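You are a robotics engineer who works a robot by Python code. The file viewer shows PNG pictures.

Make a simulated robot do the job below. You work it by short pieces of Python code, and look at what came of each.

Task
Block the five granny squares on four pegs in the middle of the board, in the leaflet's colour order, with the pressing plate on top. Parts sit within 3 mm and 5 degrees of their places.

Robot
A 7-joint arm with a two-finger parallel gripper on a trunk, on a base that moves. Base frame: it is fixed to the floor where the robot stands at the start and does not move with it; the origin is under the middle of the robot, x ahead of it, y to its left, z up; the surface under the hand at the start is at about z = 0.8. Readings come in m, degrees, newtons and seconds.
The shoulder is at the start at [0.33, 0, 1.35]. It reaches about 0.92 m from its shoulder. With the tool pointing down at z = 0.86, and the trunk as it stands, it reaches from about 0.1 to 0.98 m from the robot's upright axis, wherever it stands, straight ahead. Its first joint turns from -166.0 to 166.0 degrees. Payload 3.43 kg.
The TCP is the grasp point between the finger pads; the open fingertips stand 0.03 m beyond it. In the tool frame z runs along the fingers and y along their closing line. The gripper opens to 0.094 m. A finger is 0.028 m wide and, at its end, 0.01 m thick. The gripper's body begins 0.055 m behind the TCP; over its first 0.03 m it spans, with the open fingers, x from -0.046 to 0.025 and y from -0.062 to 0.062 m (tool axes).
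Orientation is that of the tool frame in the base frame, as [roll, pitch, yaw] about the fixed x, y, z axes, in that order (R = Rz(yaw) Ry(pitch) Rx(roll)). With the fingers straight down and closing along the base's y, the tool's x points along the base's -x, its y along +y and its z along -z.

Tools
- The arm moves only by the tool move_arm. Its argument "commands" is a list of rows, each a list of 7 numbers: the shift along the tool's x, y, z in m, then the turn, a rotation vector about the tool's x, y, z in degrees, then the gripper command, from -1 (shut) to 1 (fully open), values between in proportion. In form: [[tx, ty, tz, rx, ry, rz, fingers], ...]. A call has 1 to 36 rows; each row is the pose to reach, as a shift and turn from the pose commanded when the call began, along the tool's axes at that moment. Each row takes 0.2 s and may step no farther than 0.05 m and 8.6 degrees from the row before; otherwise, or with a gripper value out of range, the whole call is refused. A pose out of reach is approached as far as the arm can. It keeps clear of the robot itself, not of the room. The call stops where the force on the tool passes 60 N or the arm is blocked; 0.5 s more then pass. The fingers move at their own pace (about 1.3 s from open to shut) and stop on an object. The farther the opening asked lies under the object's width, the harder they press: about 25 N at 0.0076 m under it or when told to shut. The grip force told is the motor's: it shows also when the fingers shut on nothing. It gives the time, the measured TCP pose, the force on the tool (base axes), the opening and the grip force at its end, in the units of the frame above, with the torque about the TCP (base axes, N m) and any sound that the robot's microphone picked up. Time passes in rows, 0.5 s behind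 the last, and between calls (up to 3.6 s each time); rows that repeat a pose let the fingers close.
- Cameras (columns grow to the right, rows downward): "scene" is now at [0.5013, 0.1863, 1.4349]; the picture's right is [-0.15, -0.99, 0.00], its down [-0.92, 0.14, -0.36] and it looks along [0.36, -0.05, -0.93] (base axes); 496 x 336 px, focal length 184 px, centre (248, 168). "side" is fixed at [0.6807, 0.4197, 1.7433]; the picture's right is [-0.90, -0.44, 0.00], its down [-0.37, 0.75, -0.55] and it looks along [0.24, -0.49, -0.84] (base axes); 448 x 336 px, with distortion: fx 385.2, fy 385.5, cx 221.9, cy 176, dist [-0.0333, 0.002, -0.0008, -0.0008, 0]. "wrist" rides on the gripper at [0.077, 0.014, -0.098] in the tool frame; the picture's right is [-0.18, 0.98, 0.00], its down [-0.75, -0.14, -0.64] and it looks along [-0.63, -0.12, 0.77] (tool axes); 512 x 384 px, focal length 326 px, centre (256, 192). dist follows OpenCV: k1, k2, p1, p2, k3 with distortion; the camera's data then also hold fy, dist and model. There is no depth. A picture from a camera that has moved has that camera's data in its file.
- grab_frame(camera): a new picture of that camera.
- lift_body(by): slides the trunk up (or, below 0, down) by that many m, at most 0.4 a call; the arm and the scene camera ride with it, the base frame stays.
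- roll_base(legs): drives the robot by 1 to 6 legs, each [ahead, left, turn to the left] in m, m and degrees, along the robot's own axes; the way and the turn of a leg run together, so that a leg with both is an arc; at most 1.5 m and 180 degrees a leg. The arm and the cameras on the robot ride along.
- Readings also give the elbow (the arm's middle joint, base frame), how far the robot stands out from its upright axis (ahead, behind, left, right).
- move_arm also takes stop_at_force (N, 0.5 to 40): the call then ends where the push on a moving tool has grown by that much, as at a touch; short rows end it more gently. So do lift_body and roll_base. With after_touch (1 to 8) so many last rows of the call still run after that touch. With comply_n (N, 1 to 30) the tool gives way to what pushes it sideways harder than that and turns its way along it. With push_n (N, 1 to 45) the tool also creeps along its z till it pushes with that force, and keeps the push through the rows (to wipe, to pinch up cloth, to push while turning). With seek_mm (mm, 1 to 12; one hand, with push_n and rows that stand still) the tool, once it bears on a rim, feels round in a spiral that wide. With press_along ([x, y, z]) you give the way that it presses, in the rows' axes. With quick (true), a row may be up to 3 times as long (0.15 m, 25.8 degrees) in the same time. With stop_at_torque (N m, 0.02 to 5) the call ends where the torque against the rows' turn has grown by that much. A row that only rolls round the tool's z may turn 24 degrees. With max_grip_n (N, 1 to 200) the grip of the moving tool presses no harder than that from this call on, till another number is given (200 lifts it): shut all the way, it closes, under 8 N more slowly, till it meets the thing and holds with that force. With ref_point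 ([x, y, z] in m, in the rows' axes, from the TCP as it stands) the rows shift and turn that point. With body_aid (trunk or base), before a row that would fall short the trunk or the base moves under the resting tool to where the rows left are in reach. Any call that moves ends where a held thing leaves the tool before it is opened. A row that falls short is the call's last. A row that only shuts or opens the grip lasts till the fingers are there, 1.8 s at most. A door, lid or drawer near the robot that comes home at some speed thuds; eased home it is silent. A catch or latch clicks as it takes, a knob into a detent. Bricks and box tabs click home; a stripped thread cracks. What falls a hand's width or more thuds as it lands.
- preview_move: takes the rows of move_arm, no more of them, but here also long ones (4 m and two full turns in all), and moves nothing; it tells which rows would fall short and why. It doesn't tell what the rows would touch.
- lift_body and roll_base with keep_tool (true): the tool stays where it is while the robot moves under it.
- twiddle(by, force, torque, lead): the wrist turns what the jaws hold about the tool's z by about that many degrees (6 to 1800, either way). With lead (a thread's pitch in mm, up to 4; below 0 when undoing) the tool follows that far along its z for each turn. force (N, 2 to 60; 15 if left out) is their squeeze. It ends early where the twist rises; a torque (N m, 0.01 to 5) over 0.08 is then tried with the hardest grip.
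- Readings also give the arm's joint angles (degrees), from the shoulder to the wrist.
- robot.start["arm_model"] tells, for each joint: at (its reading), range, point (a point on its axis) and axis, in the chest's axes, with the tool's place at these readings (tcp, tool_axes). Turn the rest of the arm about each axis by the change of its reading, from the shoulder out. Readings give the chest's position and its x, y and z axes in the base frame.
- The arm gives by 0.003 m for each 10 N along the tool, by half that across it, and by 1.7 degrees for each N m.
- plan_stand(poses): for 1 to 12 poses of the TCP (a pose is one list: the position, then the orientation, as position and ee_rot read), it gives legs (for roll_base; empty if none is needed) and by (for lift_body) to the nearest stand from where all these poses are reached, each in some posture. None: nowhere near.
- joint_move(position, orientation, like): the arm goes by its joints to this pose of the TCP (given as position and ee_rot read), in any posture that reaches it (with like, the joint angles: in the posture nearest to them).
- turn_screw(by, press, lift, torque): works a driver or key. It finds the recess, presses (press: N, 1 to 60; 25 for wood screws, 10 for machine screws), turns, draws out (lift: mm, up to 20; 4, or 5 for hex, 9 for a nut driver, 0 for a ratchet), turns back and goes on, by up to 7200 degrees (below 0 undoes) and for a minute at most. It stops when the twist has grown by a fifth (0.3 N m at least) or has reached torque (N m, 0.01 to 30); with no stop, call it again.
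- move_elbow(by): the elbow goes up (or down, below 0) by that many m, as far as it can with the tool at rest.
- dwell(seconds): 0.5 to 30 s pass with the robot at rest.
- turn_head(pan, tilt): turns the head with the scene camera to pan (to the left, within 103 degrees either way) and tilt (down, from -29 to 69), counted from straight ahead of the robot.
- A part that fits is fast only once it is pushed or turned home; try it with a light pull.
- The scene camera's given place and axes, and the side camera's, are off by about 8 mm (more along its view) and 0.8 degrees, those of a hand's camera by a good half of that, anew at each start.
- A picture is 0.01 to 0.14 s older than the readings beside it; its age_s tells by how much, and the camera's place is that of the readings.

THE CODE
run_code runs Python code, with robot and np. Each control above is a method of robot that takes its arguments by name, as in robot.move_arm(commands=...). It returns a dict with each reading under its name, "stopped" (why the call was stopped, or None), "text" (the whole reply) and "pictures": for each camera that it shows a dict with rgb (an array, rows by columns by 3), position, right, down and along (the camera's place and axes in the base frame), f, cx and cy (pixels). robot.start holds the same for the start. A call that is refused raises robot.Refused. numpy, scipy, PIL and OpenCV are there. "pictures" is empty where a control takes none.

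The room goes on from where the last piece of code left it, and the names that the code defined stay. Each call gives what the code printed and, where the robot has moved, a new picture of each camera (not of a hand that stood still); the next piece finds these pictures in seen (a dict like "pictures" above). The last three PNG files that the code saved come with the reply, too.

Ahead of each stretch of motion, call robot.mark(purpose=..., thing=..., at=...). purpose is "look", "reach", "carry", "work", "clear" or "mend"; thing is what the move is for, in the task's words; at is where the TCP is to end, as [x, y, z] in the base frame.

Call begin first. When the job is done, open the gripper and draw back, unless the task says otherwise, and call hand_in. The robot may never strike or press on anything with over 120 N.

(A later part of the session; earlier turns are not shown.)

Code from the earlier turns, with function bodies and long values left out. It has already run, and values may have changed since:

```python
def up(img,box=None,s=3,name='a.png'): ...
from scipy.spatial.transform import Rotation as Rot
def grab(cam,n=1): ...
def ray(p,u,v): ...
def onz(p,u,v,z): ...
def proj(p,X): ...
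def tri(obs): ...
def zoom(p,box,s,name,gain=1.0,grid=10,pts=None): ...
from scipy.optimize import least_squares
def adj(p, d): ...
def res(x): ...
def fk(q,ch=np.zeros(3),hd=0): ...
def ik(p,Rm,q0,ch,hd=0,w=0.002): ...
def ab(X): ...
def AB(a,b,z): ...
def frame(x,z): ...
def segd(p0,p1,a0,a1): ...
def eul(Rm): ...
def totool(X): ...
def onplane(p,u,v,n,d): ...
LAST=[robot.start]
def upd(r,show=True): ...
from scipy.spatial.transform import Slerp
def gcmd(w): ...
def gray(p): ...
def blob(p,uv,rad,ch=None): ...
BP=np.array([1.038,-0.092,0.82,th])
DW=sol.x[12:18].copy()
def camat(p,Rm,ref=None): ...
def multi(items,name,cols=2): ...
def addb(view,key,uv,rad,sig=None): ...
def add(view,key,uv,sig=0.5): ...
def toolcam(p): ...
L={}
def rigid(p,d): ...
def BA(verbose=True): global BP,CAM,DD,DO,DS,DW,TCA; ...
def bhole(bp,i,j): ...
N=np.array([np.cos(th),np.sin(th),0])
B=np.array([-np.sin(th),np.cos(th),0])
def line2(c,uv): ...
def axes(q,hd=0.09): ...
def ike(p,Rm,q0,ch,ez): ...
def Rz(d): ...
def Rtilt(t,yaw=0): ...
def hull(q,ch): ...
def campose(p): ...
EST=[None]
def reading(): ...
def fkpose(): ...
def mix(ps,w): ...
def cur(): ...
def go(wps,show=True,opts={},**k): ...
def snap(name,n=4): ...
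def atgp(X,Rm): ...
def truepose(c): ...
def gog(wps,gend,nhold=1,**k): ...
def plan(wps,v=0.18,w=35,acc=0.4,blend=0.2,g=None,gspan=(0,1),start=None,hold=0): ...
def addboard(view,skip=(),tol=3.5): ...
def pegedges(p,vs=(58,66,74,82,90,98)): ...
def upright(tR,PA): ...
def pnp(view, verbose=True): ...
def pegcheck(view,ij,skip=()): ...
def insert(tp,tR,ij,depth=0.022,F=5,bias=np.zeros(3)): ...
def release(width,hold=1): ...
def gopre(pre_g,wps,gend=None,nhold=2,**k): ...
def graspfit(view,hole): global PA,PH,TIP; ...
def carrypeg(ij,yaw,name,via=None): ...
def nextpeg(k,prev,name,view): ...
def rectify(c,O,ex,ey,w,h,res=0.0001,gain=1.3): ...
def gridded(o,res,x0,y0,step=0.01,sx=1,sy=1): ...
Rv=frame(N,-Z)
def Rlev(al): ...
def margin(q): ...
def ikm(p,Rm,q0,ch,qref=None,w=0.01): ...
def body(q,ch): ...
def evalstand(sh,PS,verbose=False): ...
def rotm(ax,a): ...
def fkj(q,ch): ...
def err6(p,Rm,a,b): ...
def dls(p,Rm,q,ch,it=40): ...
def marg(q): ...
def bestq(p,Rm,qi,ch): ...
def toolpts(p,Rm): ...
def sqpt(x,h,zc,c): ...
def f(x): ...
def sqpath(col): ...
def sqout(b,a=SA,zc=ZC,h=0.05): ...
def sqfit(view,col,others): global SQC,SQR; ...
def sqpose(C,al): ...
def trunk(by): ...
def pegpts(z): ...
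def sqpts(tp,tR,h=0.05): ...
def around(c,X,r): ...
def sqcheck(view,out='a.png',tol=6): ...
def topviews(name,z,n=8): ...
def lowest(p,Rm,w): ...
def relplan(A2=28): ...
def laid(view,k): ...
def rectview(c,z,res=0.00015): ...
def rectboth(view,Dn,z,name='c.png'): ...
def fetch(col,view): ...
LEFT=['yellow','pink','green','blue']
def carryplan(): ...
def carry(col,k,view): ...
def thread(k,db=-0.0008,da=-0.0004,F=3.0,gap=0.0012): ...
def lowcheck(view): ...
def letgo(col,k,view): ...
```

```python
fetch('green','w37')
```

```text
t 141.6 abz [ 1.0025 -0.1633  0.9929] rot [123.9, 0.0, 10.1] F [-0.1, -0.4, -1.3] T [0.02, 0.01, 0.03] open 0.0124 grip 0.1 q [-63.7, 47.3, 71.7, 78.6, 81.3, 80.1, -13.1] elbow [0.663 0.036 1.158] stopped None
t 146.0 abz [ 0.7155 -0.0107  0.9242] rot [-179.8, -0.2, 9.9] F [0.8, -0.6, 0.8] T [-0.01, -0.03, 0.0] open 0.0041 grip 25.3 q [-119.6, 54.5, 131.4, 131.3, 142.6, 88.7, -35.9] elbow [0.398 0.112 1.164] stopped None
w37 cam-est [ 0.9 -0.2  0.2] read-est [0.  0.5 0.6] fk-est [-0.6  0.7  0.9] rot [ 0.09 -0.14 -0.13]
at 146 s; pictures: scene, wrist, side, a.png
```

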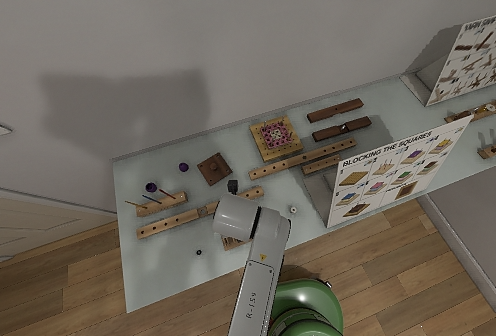

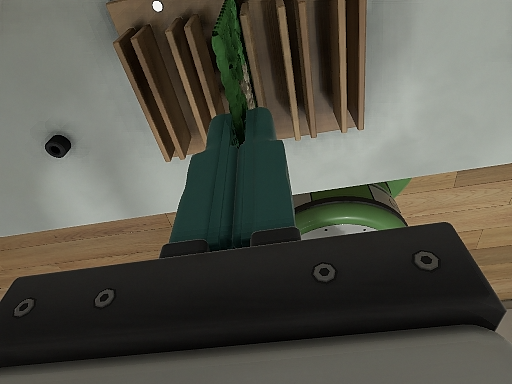

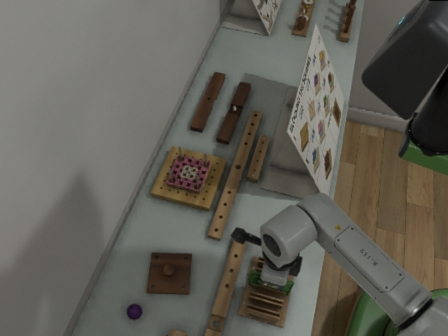

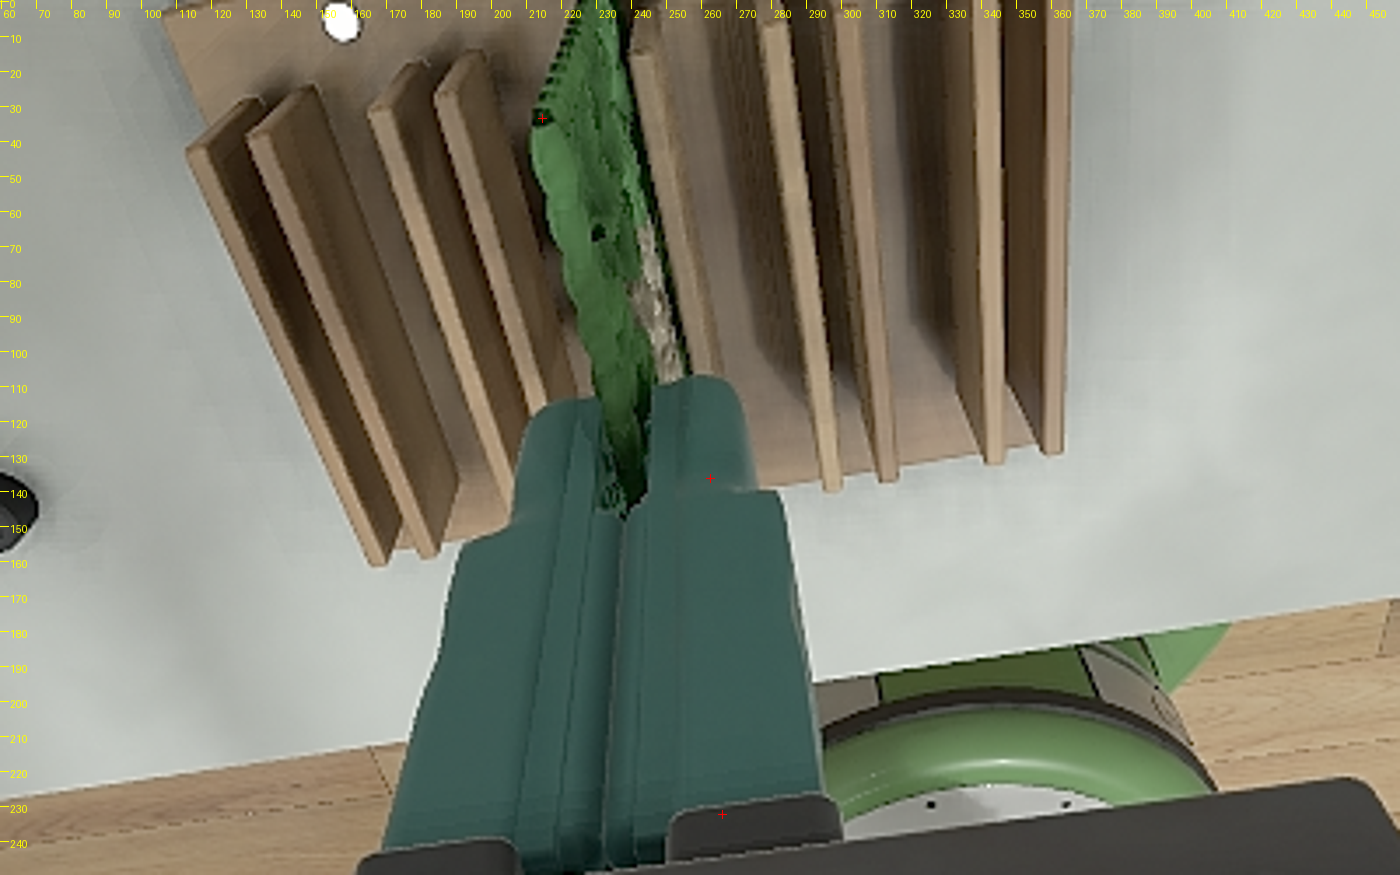

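```python
sqfit('w37','green',[('green',(1,1),(214.3,33))])
LEFT.remove('green');carry('green',4,'w38')
```

```text
d [ 0.0001  0.      0.     -0.      0.      0.    ] res [0. 0.] centre in tool [-0.0011  0.      0.0663] down in tool [-0.0033  0.0019  1.    ]
t 150.3 abz [ 1.0021 -0.1981  1.0374] rot [102.0, -0.1, 10.0] F [-0.2, 0.0, -1.3] T [-0.02, -0.01, 0.04] open 0.0041 grip 25.3 q [-60.1, 43.2, 62.3, 73.0, 65.2, 83.0, -6.7] elbow [0.664 0.016 1.141] stopped None
t 152.2 abz [ 1.0018 -0.1985  0.9269] rot [102.1, -0.1, 10.0] F [0.4, -0.1, -0.9] T [0.0, 0.01, 0.02] open 0.0041 grip 25.0 q [-60.2, 43.0, 62.0, 73.3, 65.5, 83.2, -7.0] elbow [0.663 0.016 1.03 ] stopped None
w38 cam-est [0.6 0.9 0.1] read-est [-0.8  0.1 -1. ] fk-est [-1.1  3.2  0.1] rot [-0.09  0.05 -0.09]
w38 3 holes, median shift [ 1.3427 -0.7117] area 0.9048946079356833
pnp w38 3 d [-0.0002  0.0004 -0.0005  0.0003 -0.0003 -0.0004] rms px 0.04897416544444134
centre-board mm [ 0.0462  0.2002 90.179 ] rot err [-0.0267  0.0363 -0.1502]
at 152 s; pictures: scene, wrist, side, a.png, b.png
```

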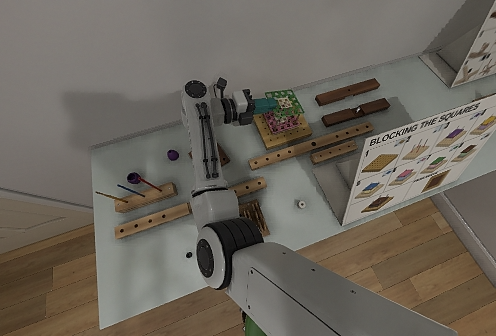

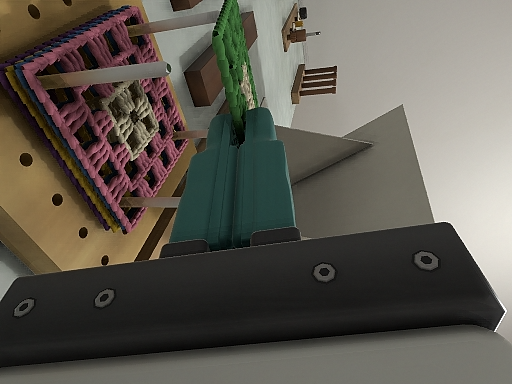

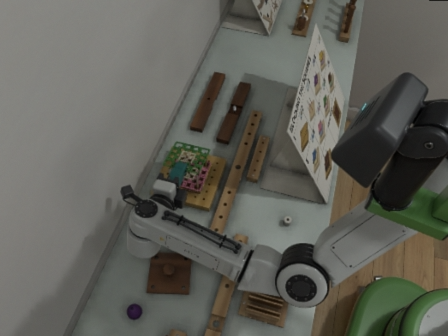

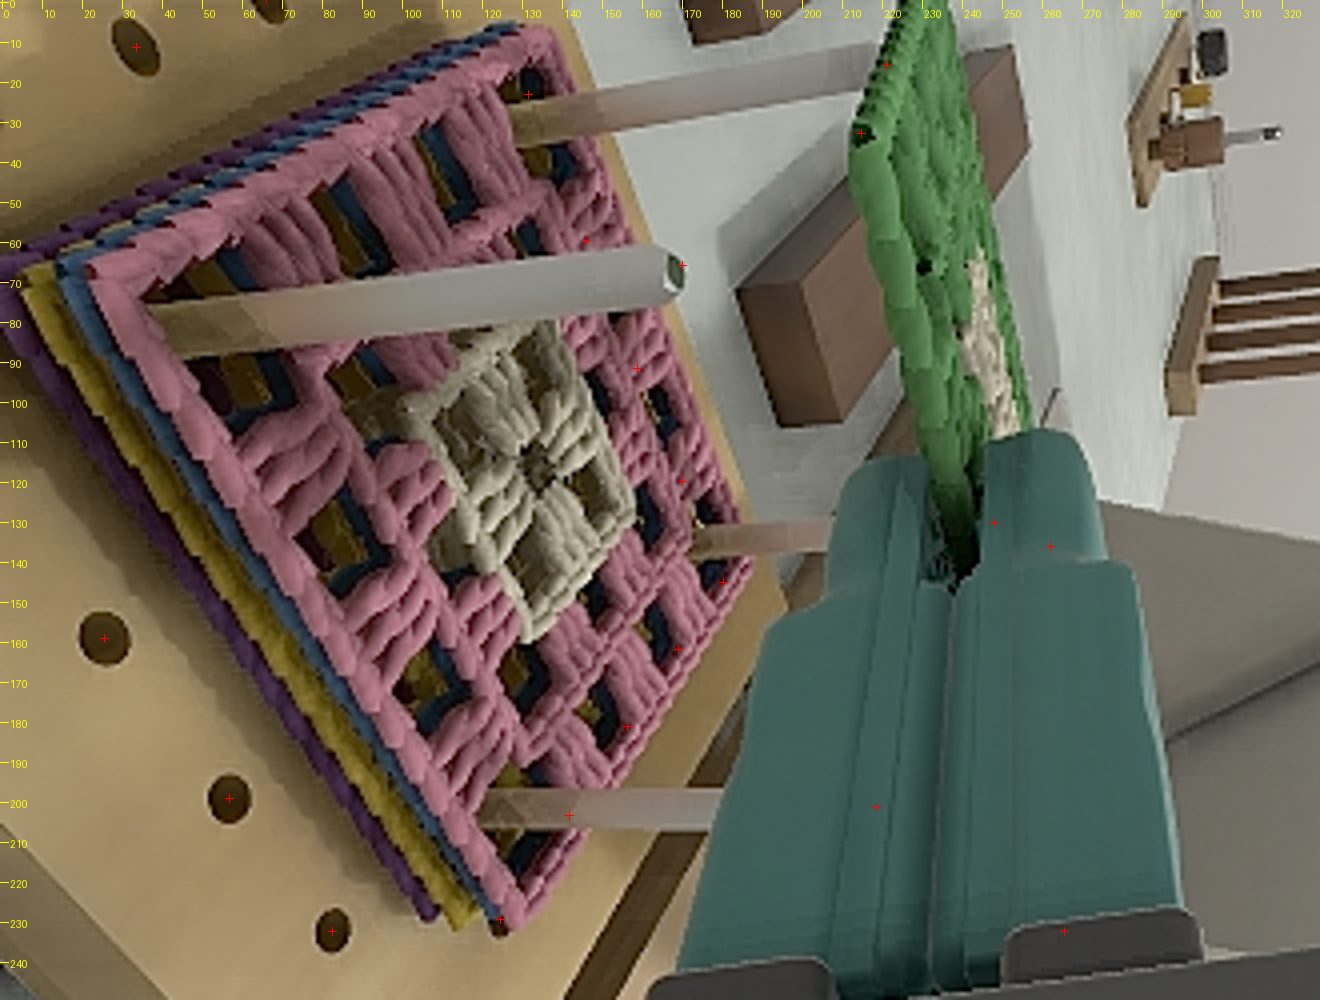

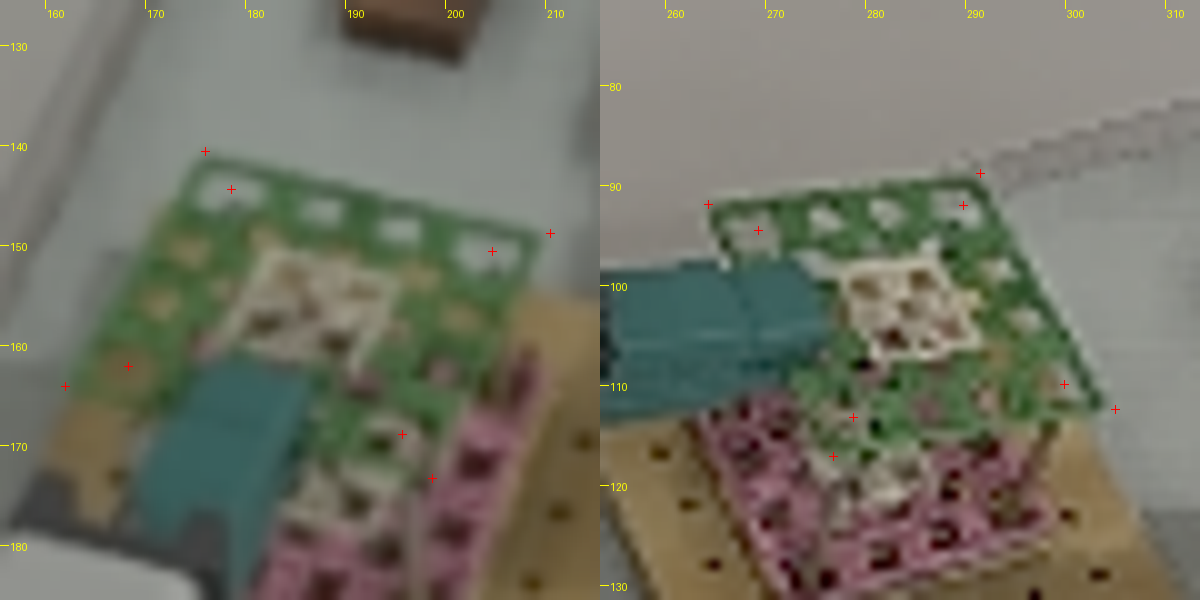

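```python
r=thread(4,db=-0.001,da=0.0004,gap=0.0012);lowcheck('w39')
```

```text
t 155.2 abz [ 1.0026 -0.1984  0.8702] rot [101.9, 0.0, 10.5] F [0.3, 0.1, -0.4] T [-0.03, 0.01, -0.01] open 0.0041 grip 24.9 q [-55.2, 42.4, 60.7, 61.3, 65.5, 83.9, 2.6] elbow [ 0.676 -0.003  1.027] stopped None
w39 cam-est [0.6 0.1 1.2] read-est [-0.6 -0.1 -1.2] fk-est [-1.2  1.9  0. ] rot [-0.07 -0.    0.24]
w39 4 holes, median shift [ 3.1001 -1.1078] area 0.9156155968713582
pnp w39 4 d [-0.0015  0.0003  0.0007  0.0002 -0.0001 -0.0003] rms px 0.07377831586117409
centre-board mm [ 0.7799 -1.0432 33.3628] rot err [-0.0796  0.0247  0.3362]
at 155 s; pictures: scene, wrist, side, a.png
```

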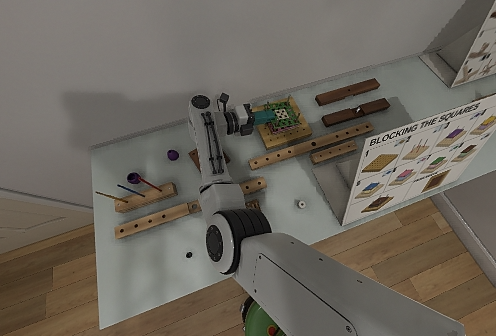

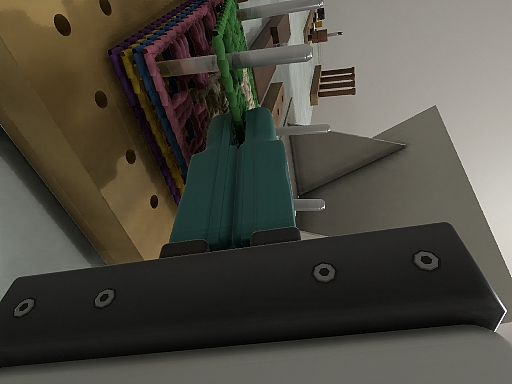

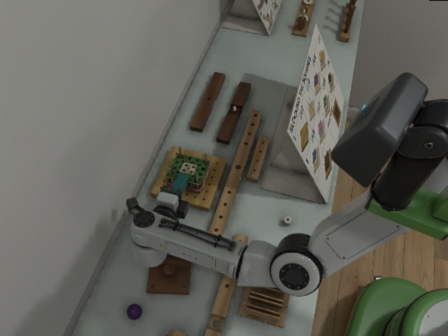

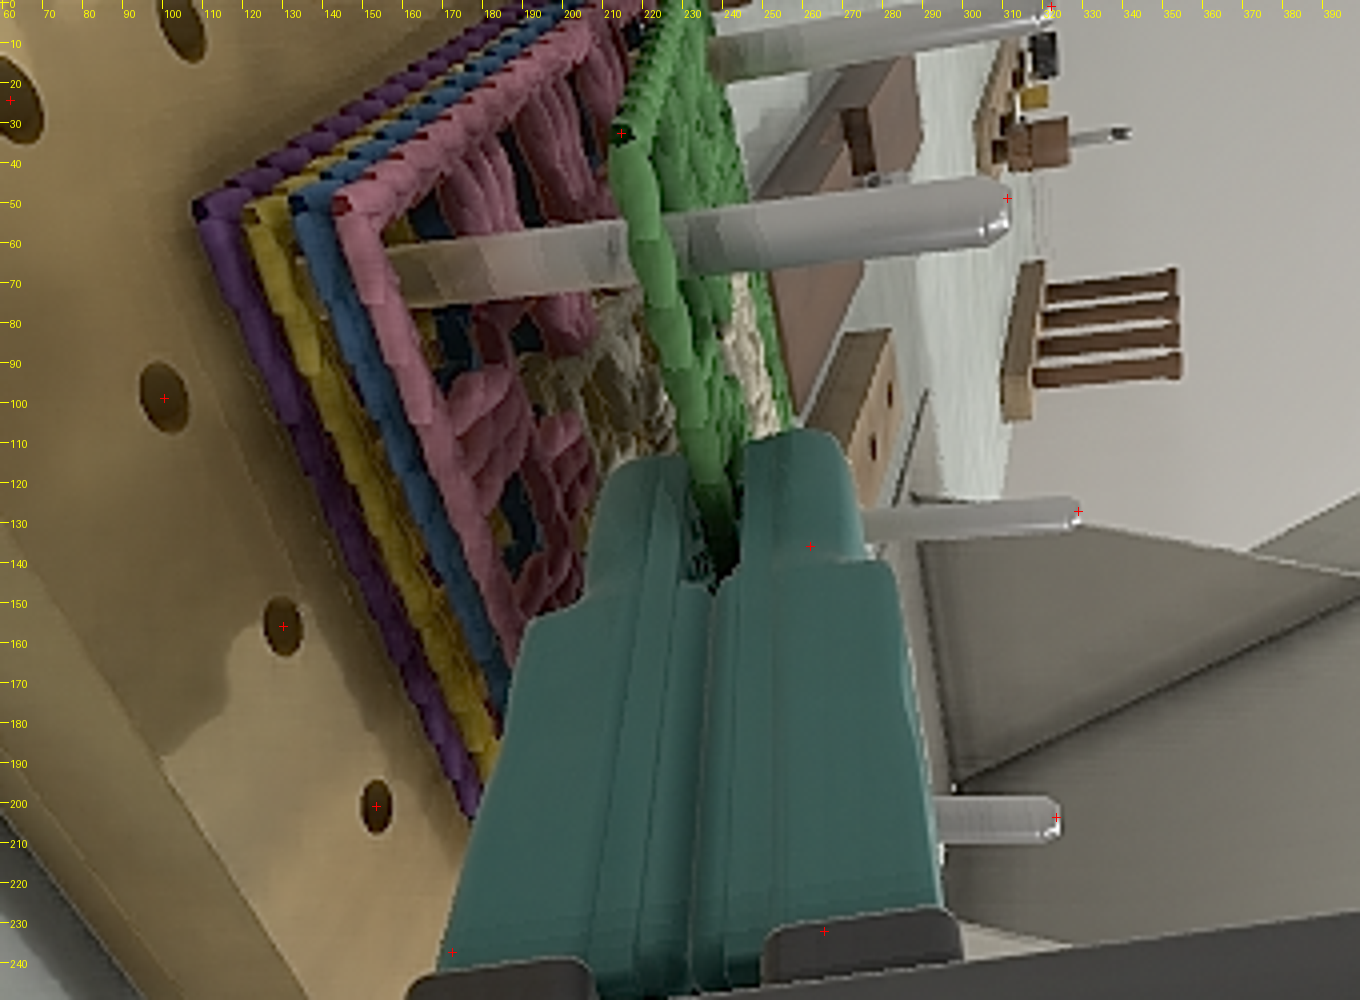

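```python
letgo('green',4,'w40')
for k in('p1','p2','p3','p4','knob'): print(k,ab(L[k]))
```

```text
t 158.0 abz [ 1.0026 -0.1627  0.8882] rot [124.1, -0.3, 10.3] F [-0.4, 0.3, -0.5] T [-0.02, 0.01, 0.02] open 0.0123 grip 0.1 q [-64.3, 47.2, 71.9, 79.9, 81.7, 79.9, -14.0] elbow [0.661 0.039 1.048] stopped None
w40 cam-est [ 0.6 -0.6  0.5] read-est [-0.6  0.1  0.3] fk-est [-2.1  1.9  0.1] rot [ 0.19 -0.06 -0.2 ]
w40 2 holes, median shift [ 0.2941 -1.4472] area 0.926290240106237
pnp w40 2 d [-0.0002  0.0006  0.0003 -0.0003 -0.0001 -0.    ] rms px 0.029085480888430642
p1 [0.9863 0.0617 0.8081]
p2 [ 1.0053 -0.0106  0.808 ]
p3 [0.9139 0.0429 0.808 ]
p4 [ 0.9328 -0.0296  0.808 ]
knob [0.9593 0.0172 0.8315]
at 158 s; pictures: scene, wrist, side, a.png, c.png
```

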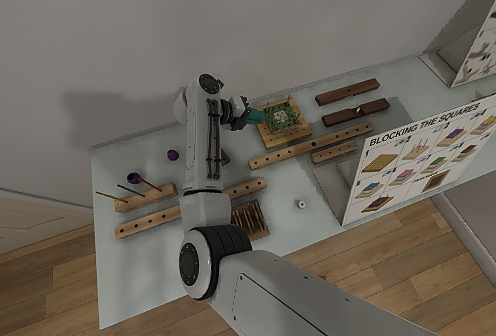

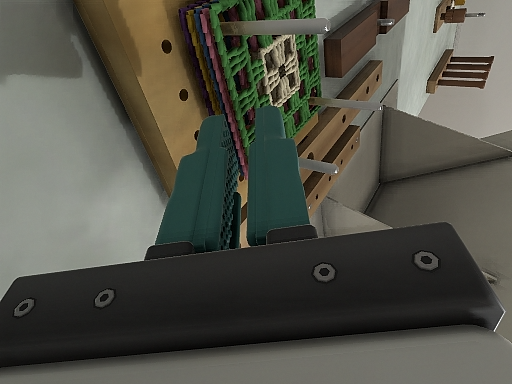

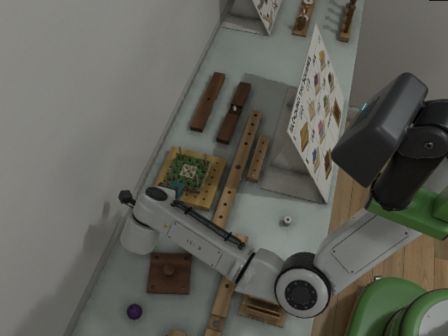

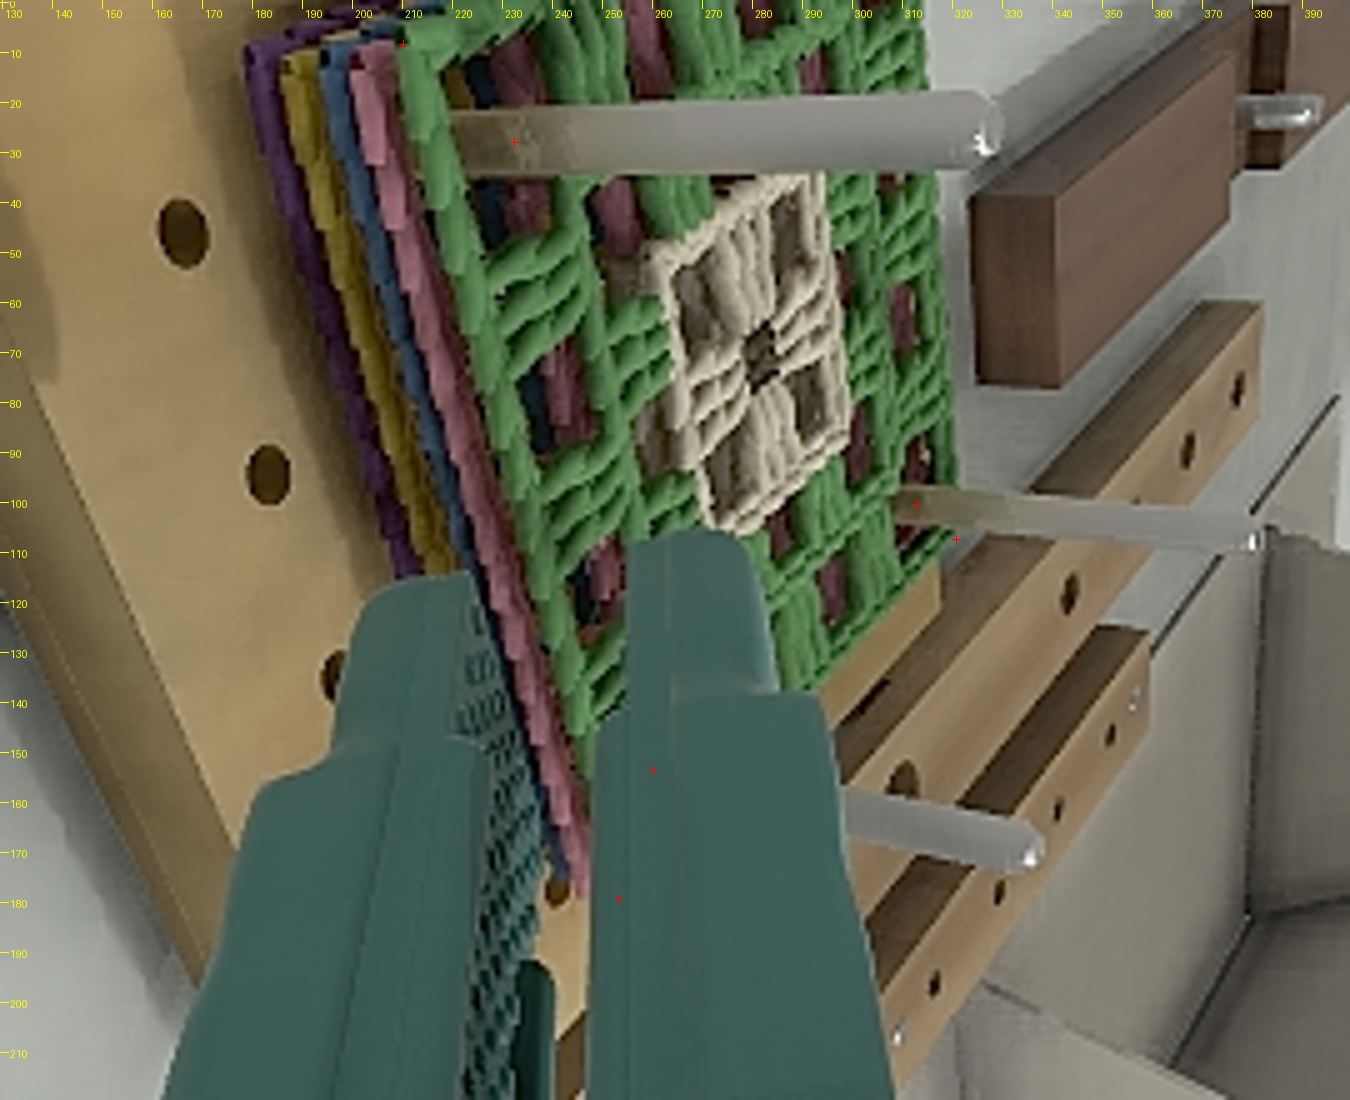

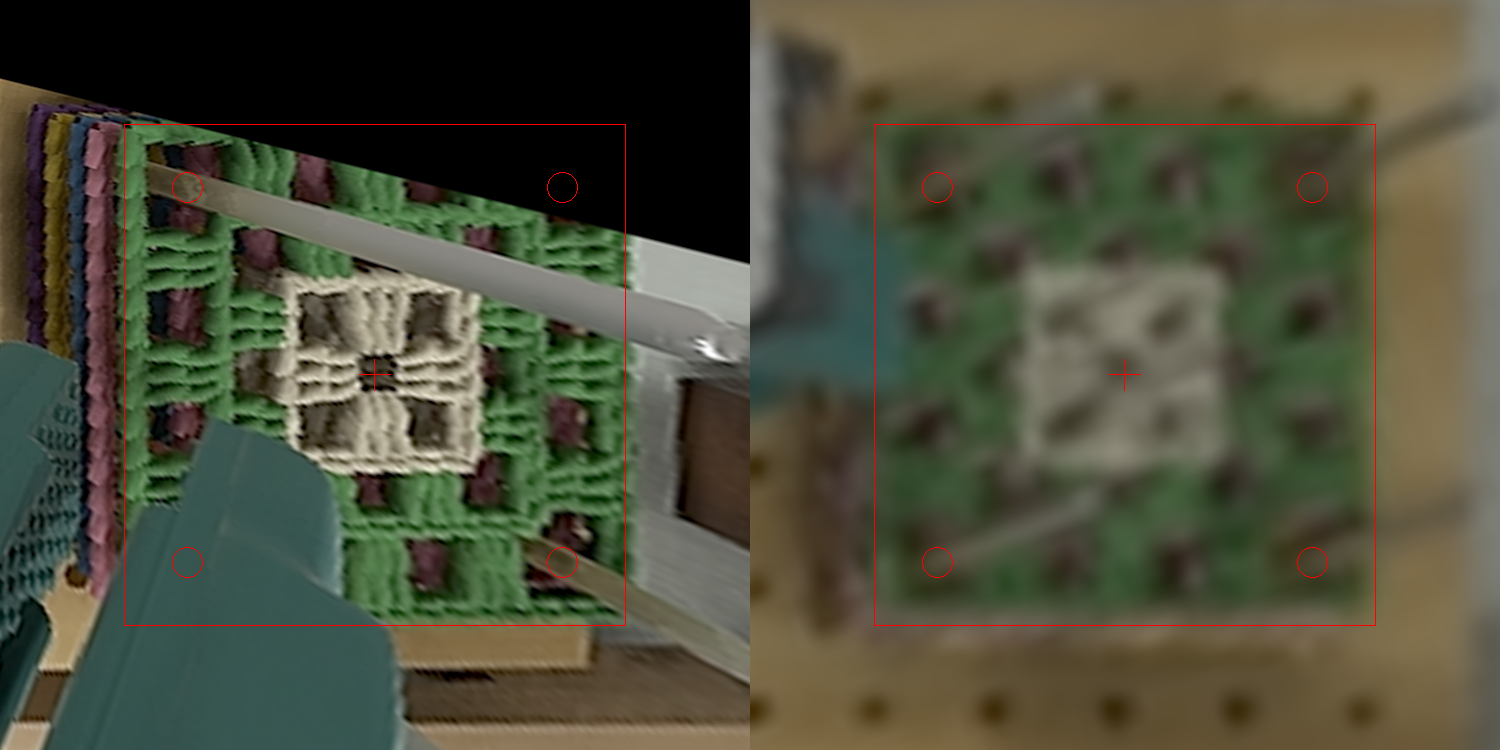

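```python
PC=np.mean([L[k] for k in('p1','p2','p3','p4')],0)
d1=ab(L['p1']-L['p3']+L['p2']-L['p4']);PY=np.degrees(np.arctan2(d1[1],d1[0]));print(ab(PC),PY)
RPL=Rz(PY)@Rv;p0,R0=cur()
pre=np.r_[PC[:2],0.885]
wp=[(p0+AB(-0.004,0.03,0.012),Slerp([0,1],Rot.from_matrix([R0,RPL]))(0.15).as_matrix()),(pre+AB(0.003,-0.015,0.018),RPL),(pre,RPL,0.08)]
kw=dict(v=0.16,w=35,g=gcmd(0.046),gspan=(0.25,1));rows,_=plan(wp,**kw);t=robot.preview_move(commands=rows)['text'];assert 'every row' in t,t
robot.mark(purpose='reach',thing='pressing plate (its knob)',at=list(map(float,np.r_[PC[:2],0.842])))
go(wp,**kw)
W41=snap('w41');c=adj(W41,DW)
zoom(W41,(60,0,460,250),3.5,'a.png',1.5,10,proj(c,np.array([L[k] for k in('p1','p2','p3','p4','knob')])))
Dn,Sn=topviews('b.png',BP[2]+0.0225)
```

```text
[0.9596 0.0161 0.808 ] 14.659533210277951
t 160.9 abz [0.9586 0.0158 0.8855] rot [179.8, 0.0, 24.6] F [-0.6, 0.3, 0.0] T [0.02, 0.03, 0.02] open 0.0462 grip 0.1 q [-76.9, 60.8, 94.4, 98.3, 119.3, 90.2, -47.2] elbow [0.629 0.111 1.11 ] stopped None
w41 cam-est [ 1.3 -0.3 -0.5] read-est [-0.7 -0.2  0.4] fk-est [-1.   2.8  0.9] rot [-0.26 -0.02 -0.05]
at 161 s; pictures: scene, wrist, side, a.png, b.png
```

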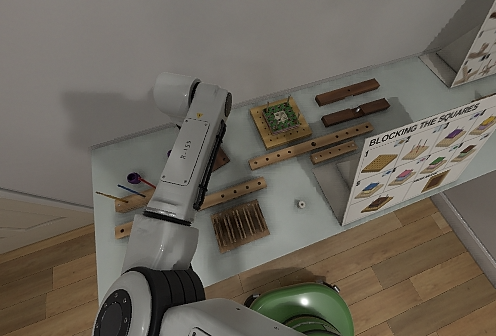

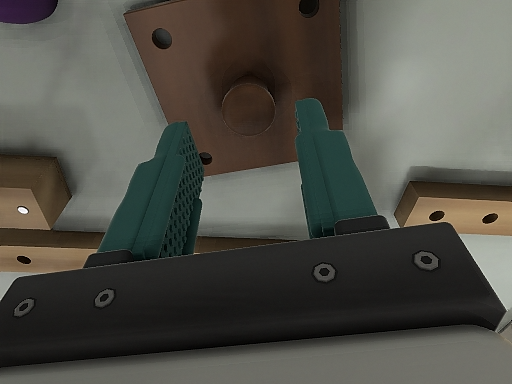

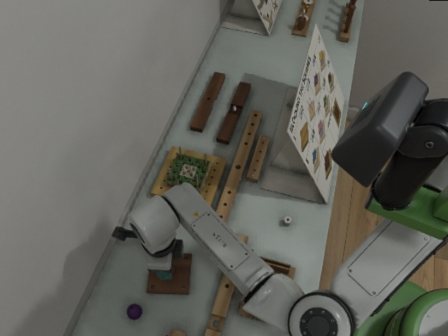

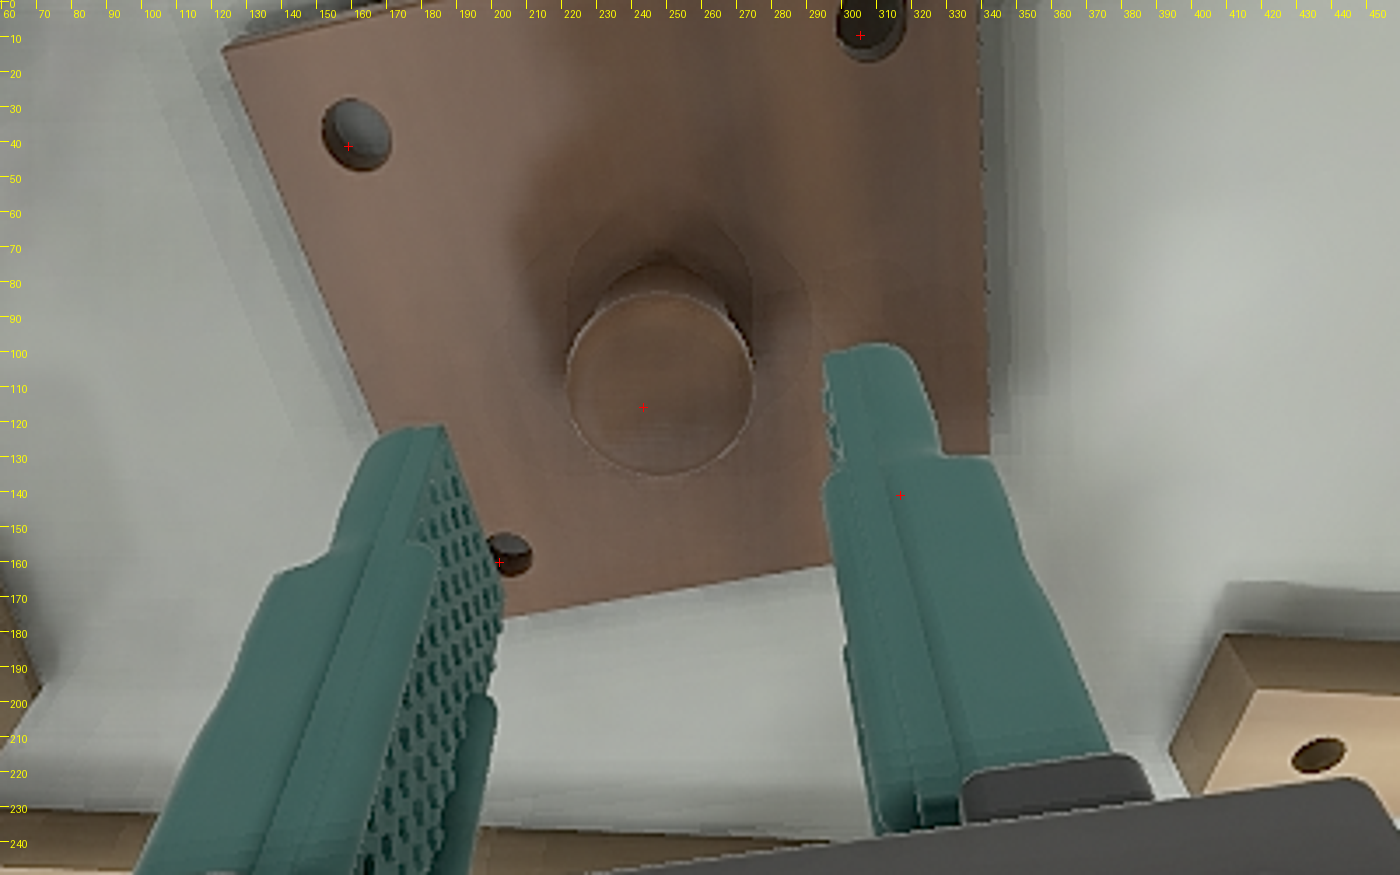

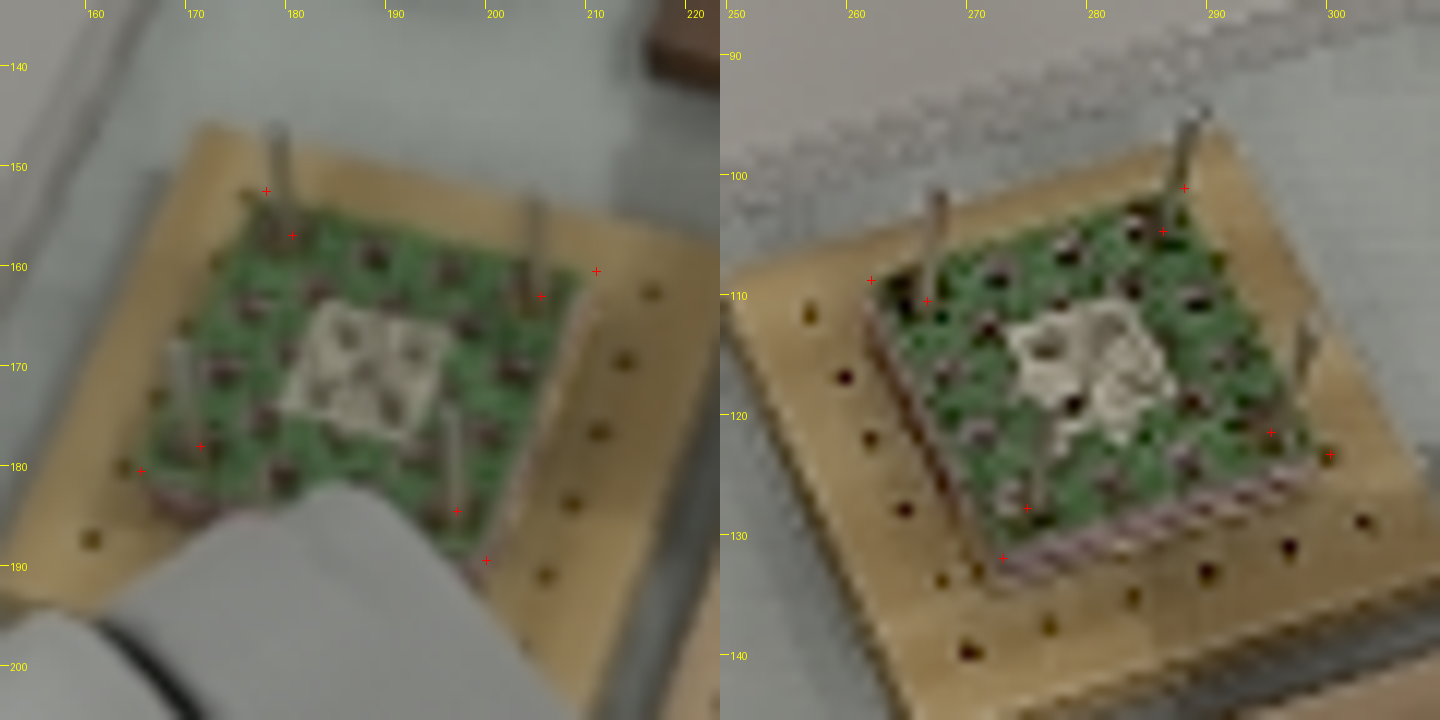

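```python
add('w41','p1',(161.3,38),.4);add('w41','p2',(308.6,6.5),.7);add('w41','p3',(204.7,158),.5);add('w41','knob',(248.3,109),.6)
addb('w41','b1',(436.3,215.3),6);addb('w41','b2',(489.7,218),6)
tp,tR=pnp('w41');EST[0]=(tp,tR)
# plate in this camera: centre, height and turn from three holes, a corner and the knob
def platept(x,i,j,h=0.0375,dz=0): 
    return np.r_[x[:2],x[2]+dz]+Rz(np.degrees(x[3]))@(i*h*N+j*h*B)
def f(x):
    c=CAM['w41'];r=[proj(c,platept(x,1,1))[0]-(161.3,38),proj(c,platept(x,1,-1))[0]-(308.6,6.5),proj(c,platept(x,-1,1))[0]-(204.7,158),proj(c,platept(x,1,1,x[4]))[0]-(122.7,13.5),proj(c,platept(x,0,0,0,x[5]))[0]-(248.3,109)]
    return np.ravel(r)
s=least_squares(f,np.r_[PC,np.radians(PY),0.05,0.024],x_scale=1e-3);PX=s.x;print(ab(PX[:3]),np.degrees(PX[3]),PX[4:],np.round(s.fun,2))
PY=np.degrees(PX[3]);RPL=Rz(PY)@Rv;g=np.r_[PX[:2],PX[2]+0.0345]
gog([(g,RPL)],-1.0,2,v=0.07)
W42=snap('w42');c=adj(W42,DW)
zoom(W42,(40,0,440,250),3.5,'a.png',1.5,10,proj(c,np.array([platept(PX,i,j,h) for i in(-1,1) for j in(-1,1) for h in(0.0375,PX[4])])))
```

```text
pnp w41 6 d [-0.0012  0.0012  0.0009 -0.0001 -0.0005 -0.0023] rms px 1.4155245216964147
[0.9594 0.016  0.8075] 14.765347737602877 [0.0518 0.0194] [ 0.26  0.24  0.04 -0.23 -0.32  0.02  0.   -0.01 -0.06 -0.  ]
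t 163.6 abz [0.9586 0.0158 0.8404] rot [180.0, 0.0, 24.9] F [0.7, 0.3, -0.1] T [-0.02, 0.01, 0.02] open 0.0 grip 20.3 q [-75.9, 58.1, 97.2, 93.5, 122.4, 85.7, -46.0] elbow [0.625 0.102 1.09 ] stopped None
w42 cam-est [ 2.1 -0.6  0.1] read-est [-0.6 -0.2 -1.3] fk-est [0.1 1.3 0.9] rot [0.04 0.04 0.17]
at 164 s; pictures: scene, wrist, side, a.png
```

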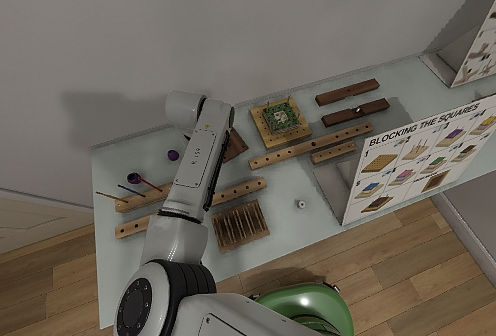

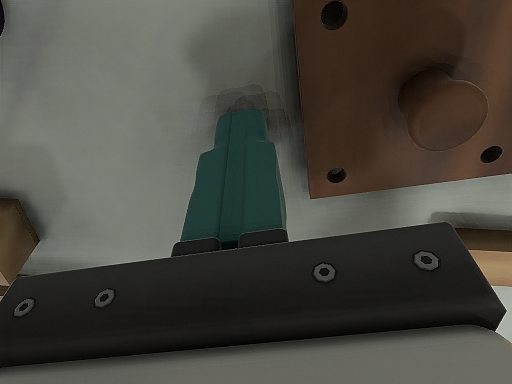

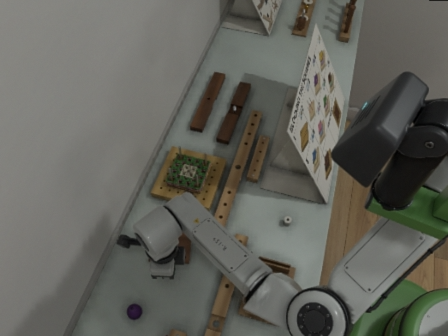

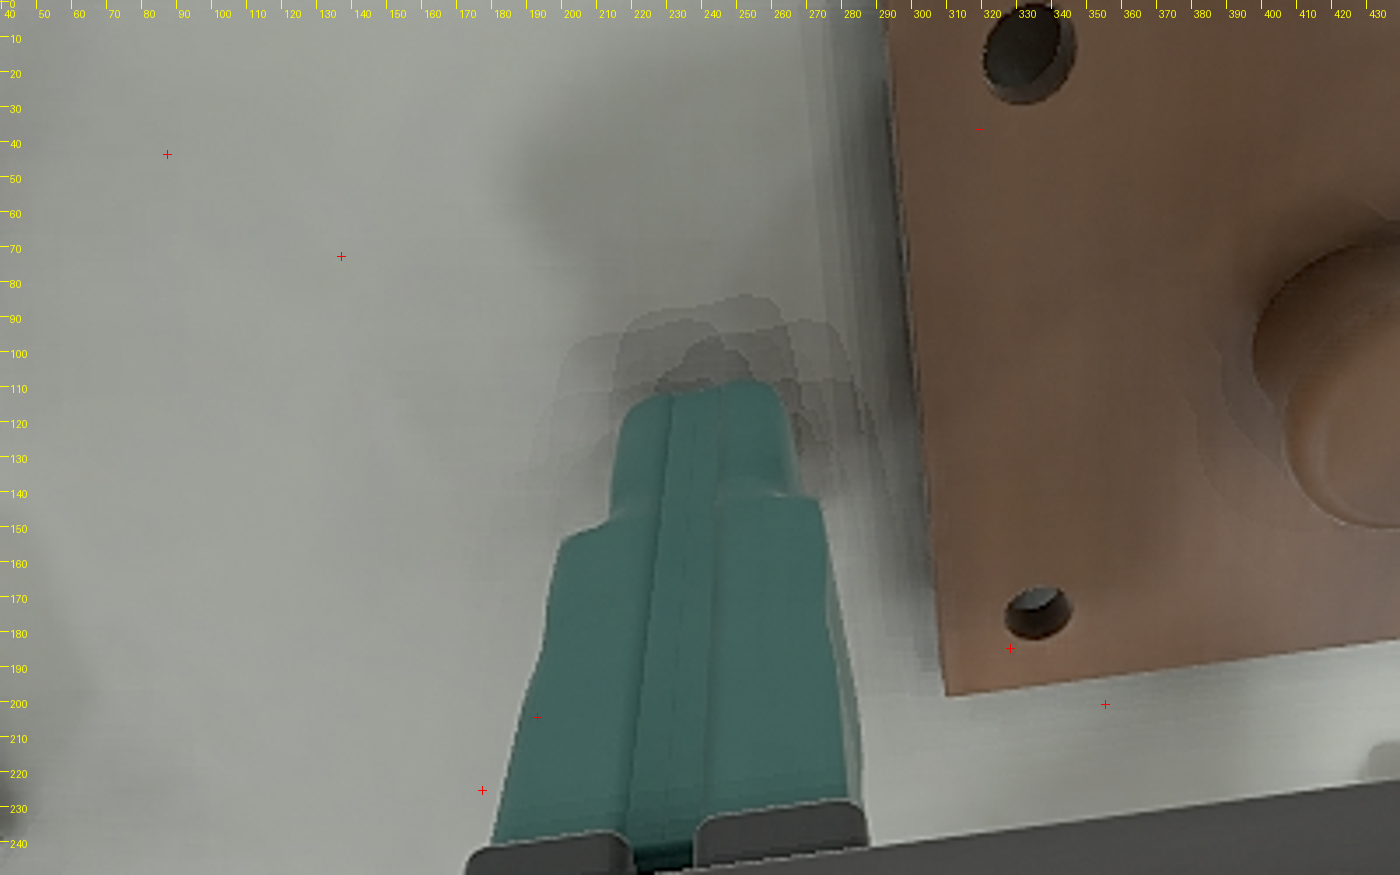

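```python
print(LAST[0]['text'])
Dn,Sn=topviews('b.png',BP[2]+0.0225)
multi([(Dn,(120,130,270,330),5,1.4,10),(Sn,(160,80,330,230),5,1.4,10)],'c.png')
zoom(W42,(256,0,512,260),5,'a.png',1.7,10)
```

```text
t: 163.6
position: [0.9413, 0.182, 0.8404]
ee_rot: [180.0, 0.0, 24.9]
ft_force: [0.7, 0.3, -0.1]
mean force: [-0.27, 0.35, -0.32]
torque: [-0.02, 0.01, 0.02]
opening: 0.0
finger_force: 20.3
joint angles: [-75.9, 58.1, 97.2, 93.5, 122.4, 85.7, -46.0]
elbow: [0.5982, 0.2089, 1.0904]
joints allow a turn about the tool's z of: [230.0, -150.0]
trunk travel left (down, up): [-0.485, 0.125]
robot x, y, heading: [0.1601, -0.0847, -0.1]
stands out: [0.883, 0.45, 0.374, 0.324]
chest position: [0.4904, -0.0845, 1.2915]
chest axes: [[1.0, -0.0015, -0.0002], [0.0015, 1.0, -0.0001], [0.0002, 0.0001, 1.0]]
head pan, tilt: [-8.6, 68.8]
at 164 s; pictures: b.png, c.png, a.png
```

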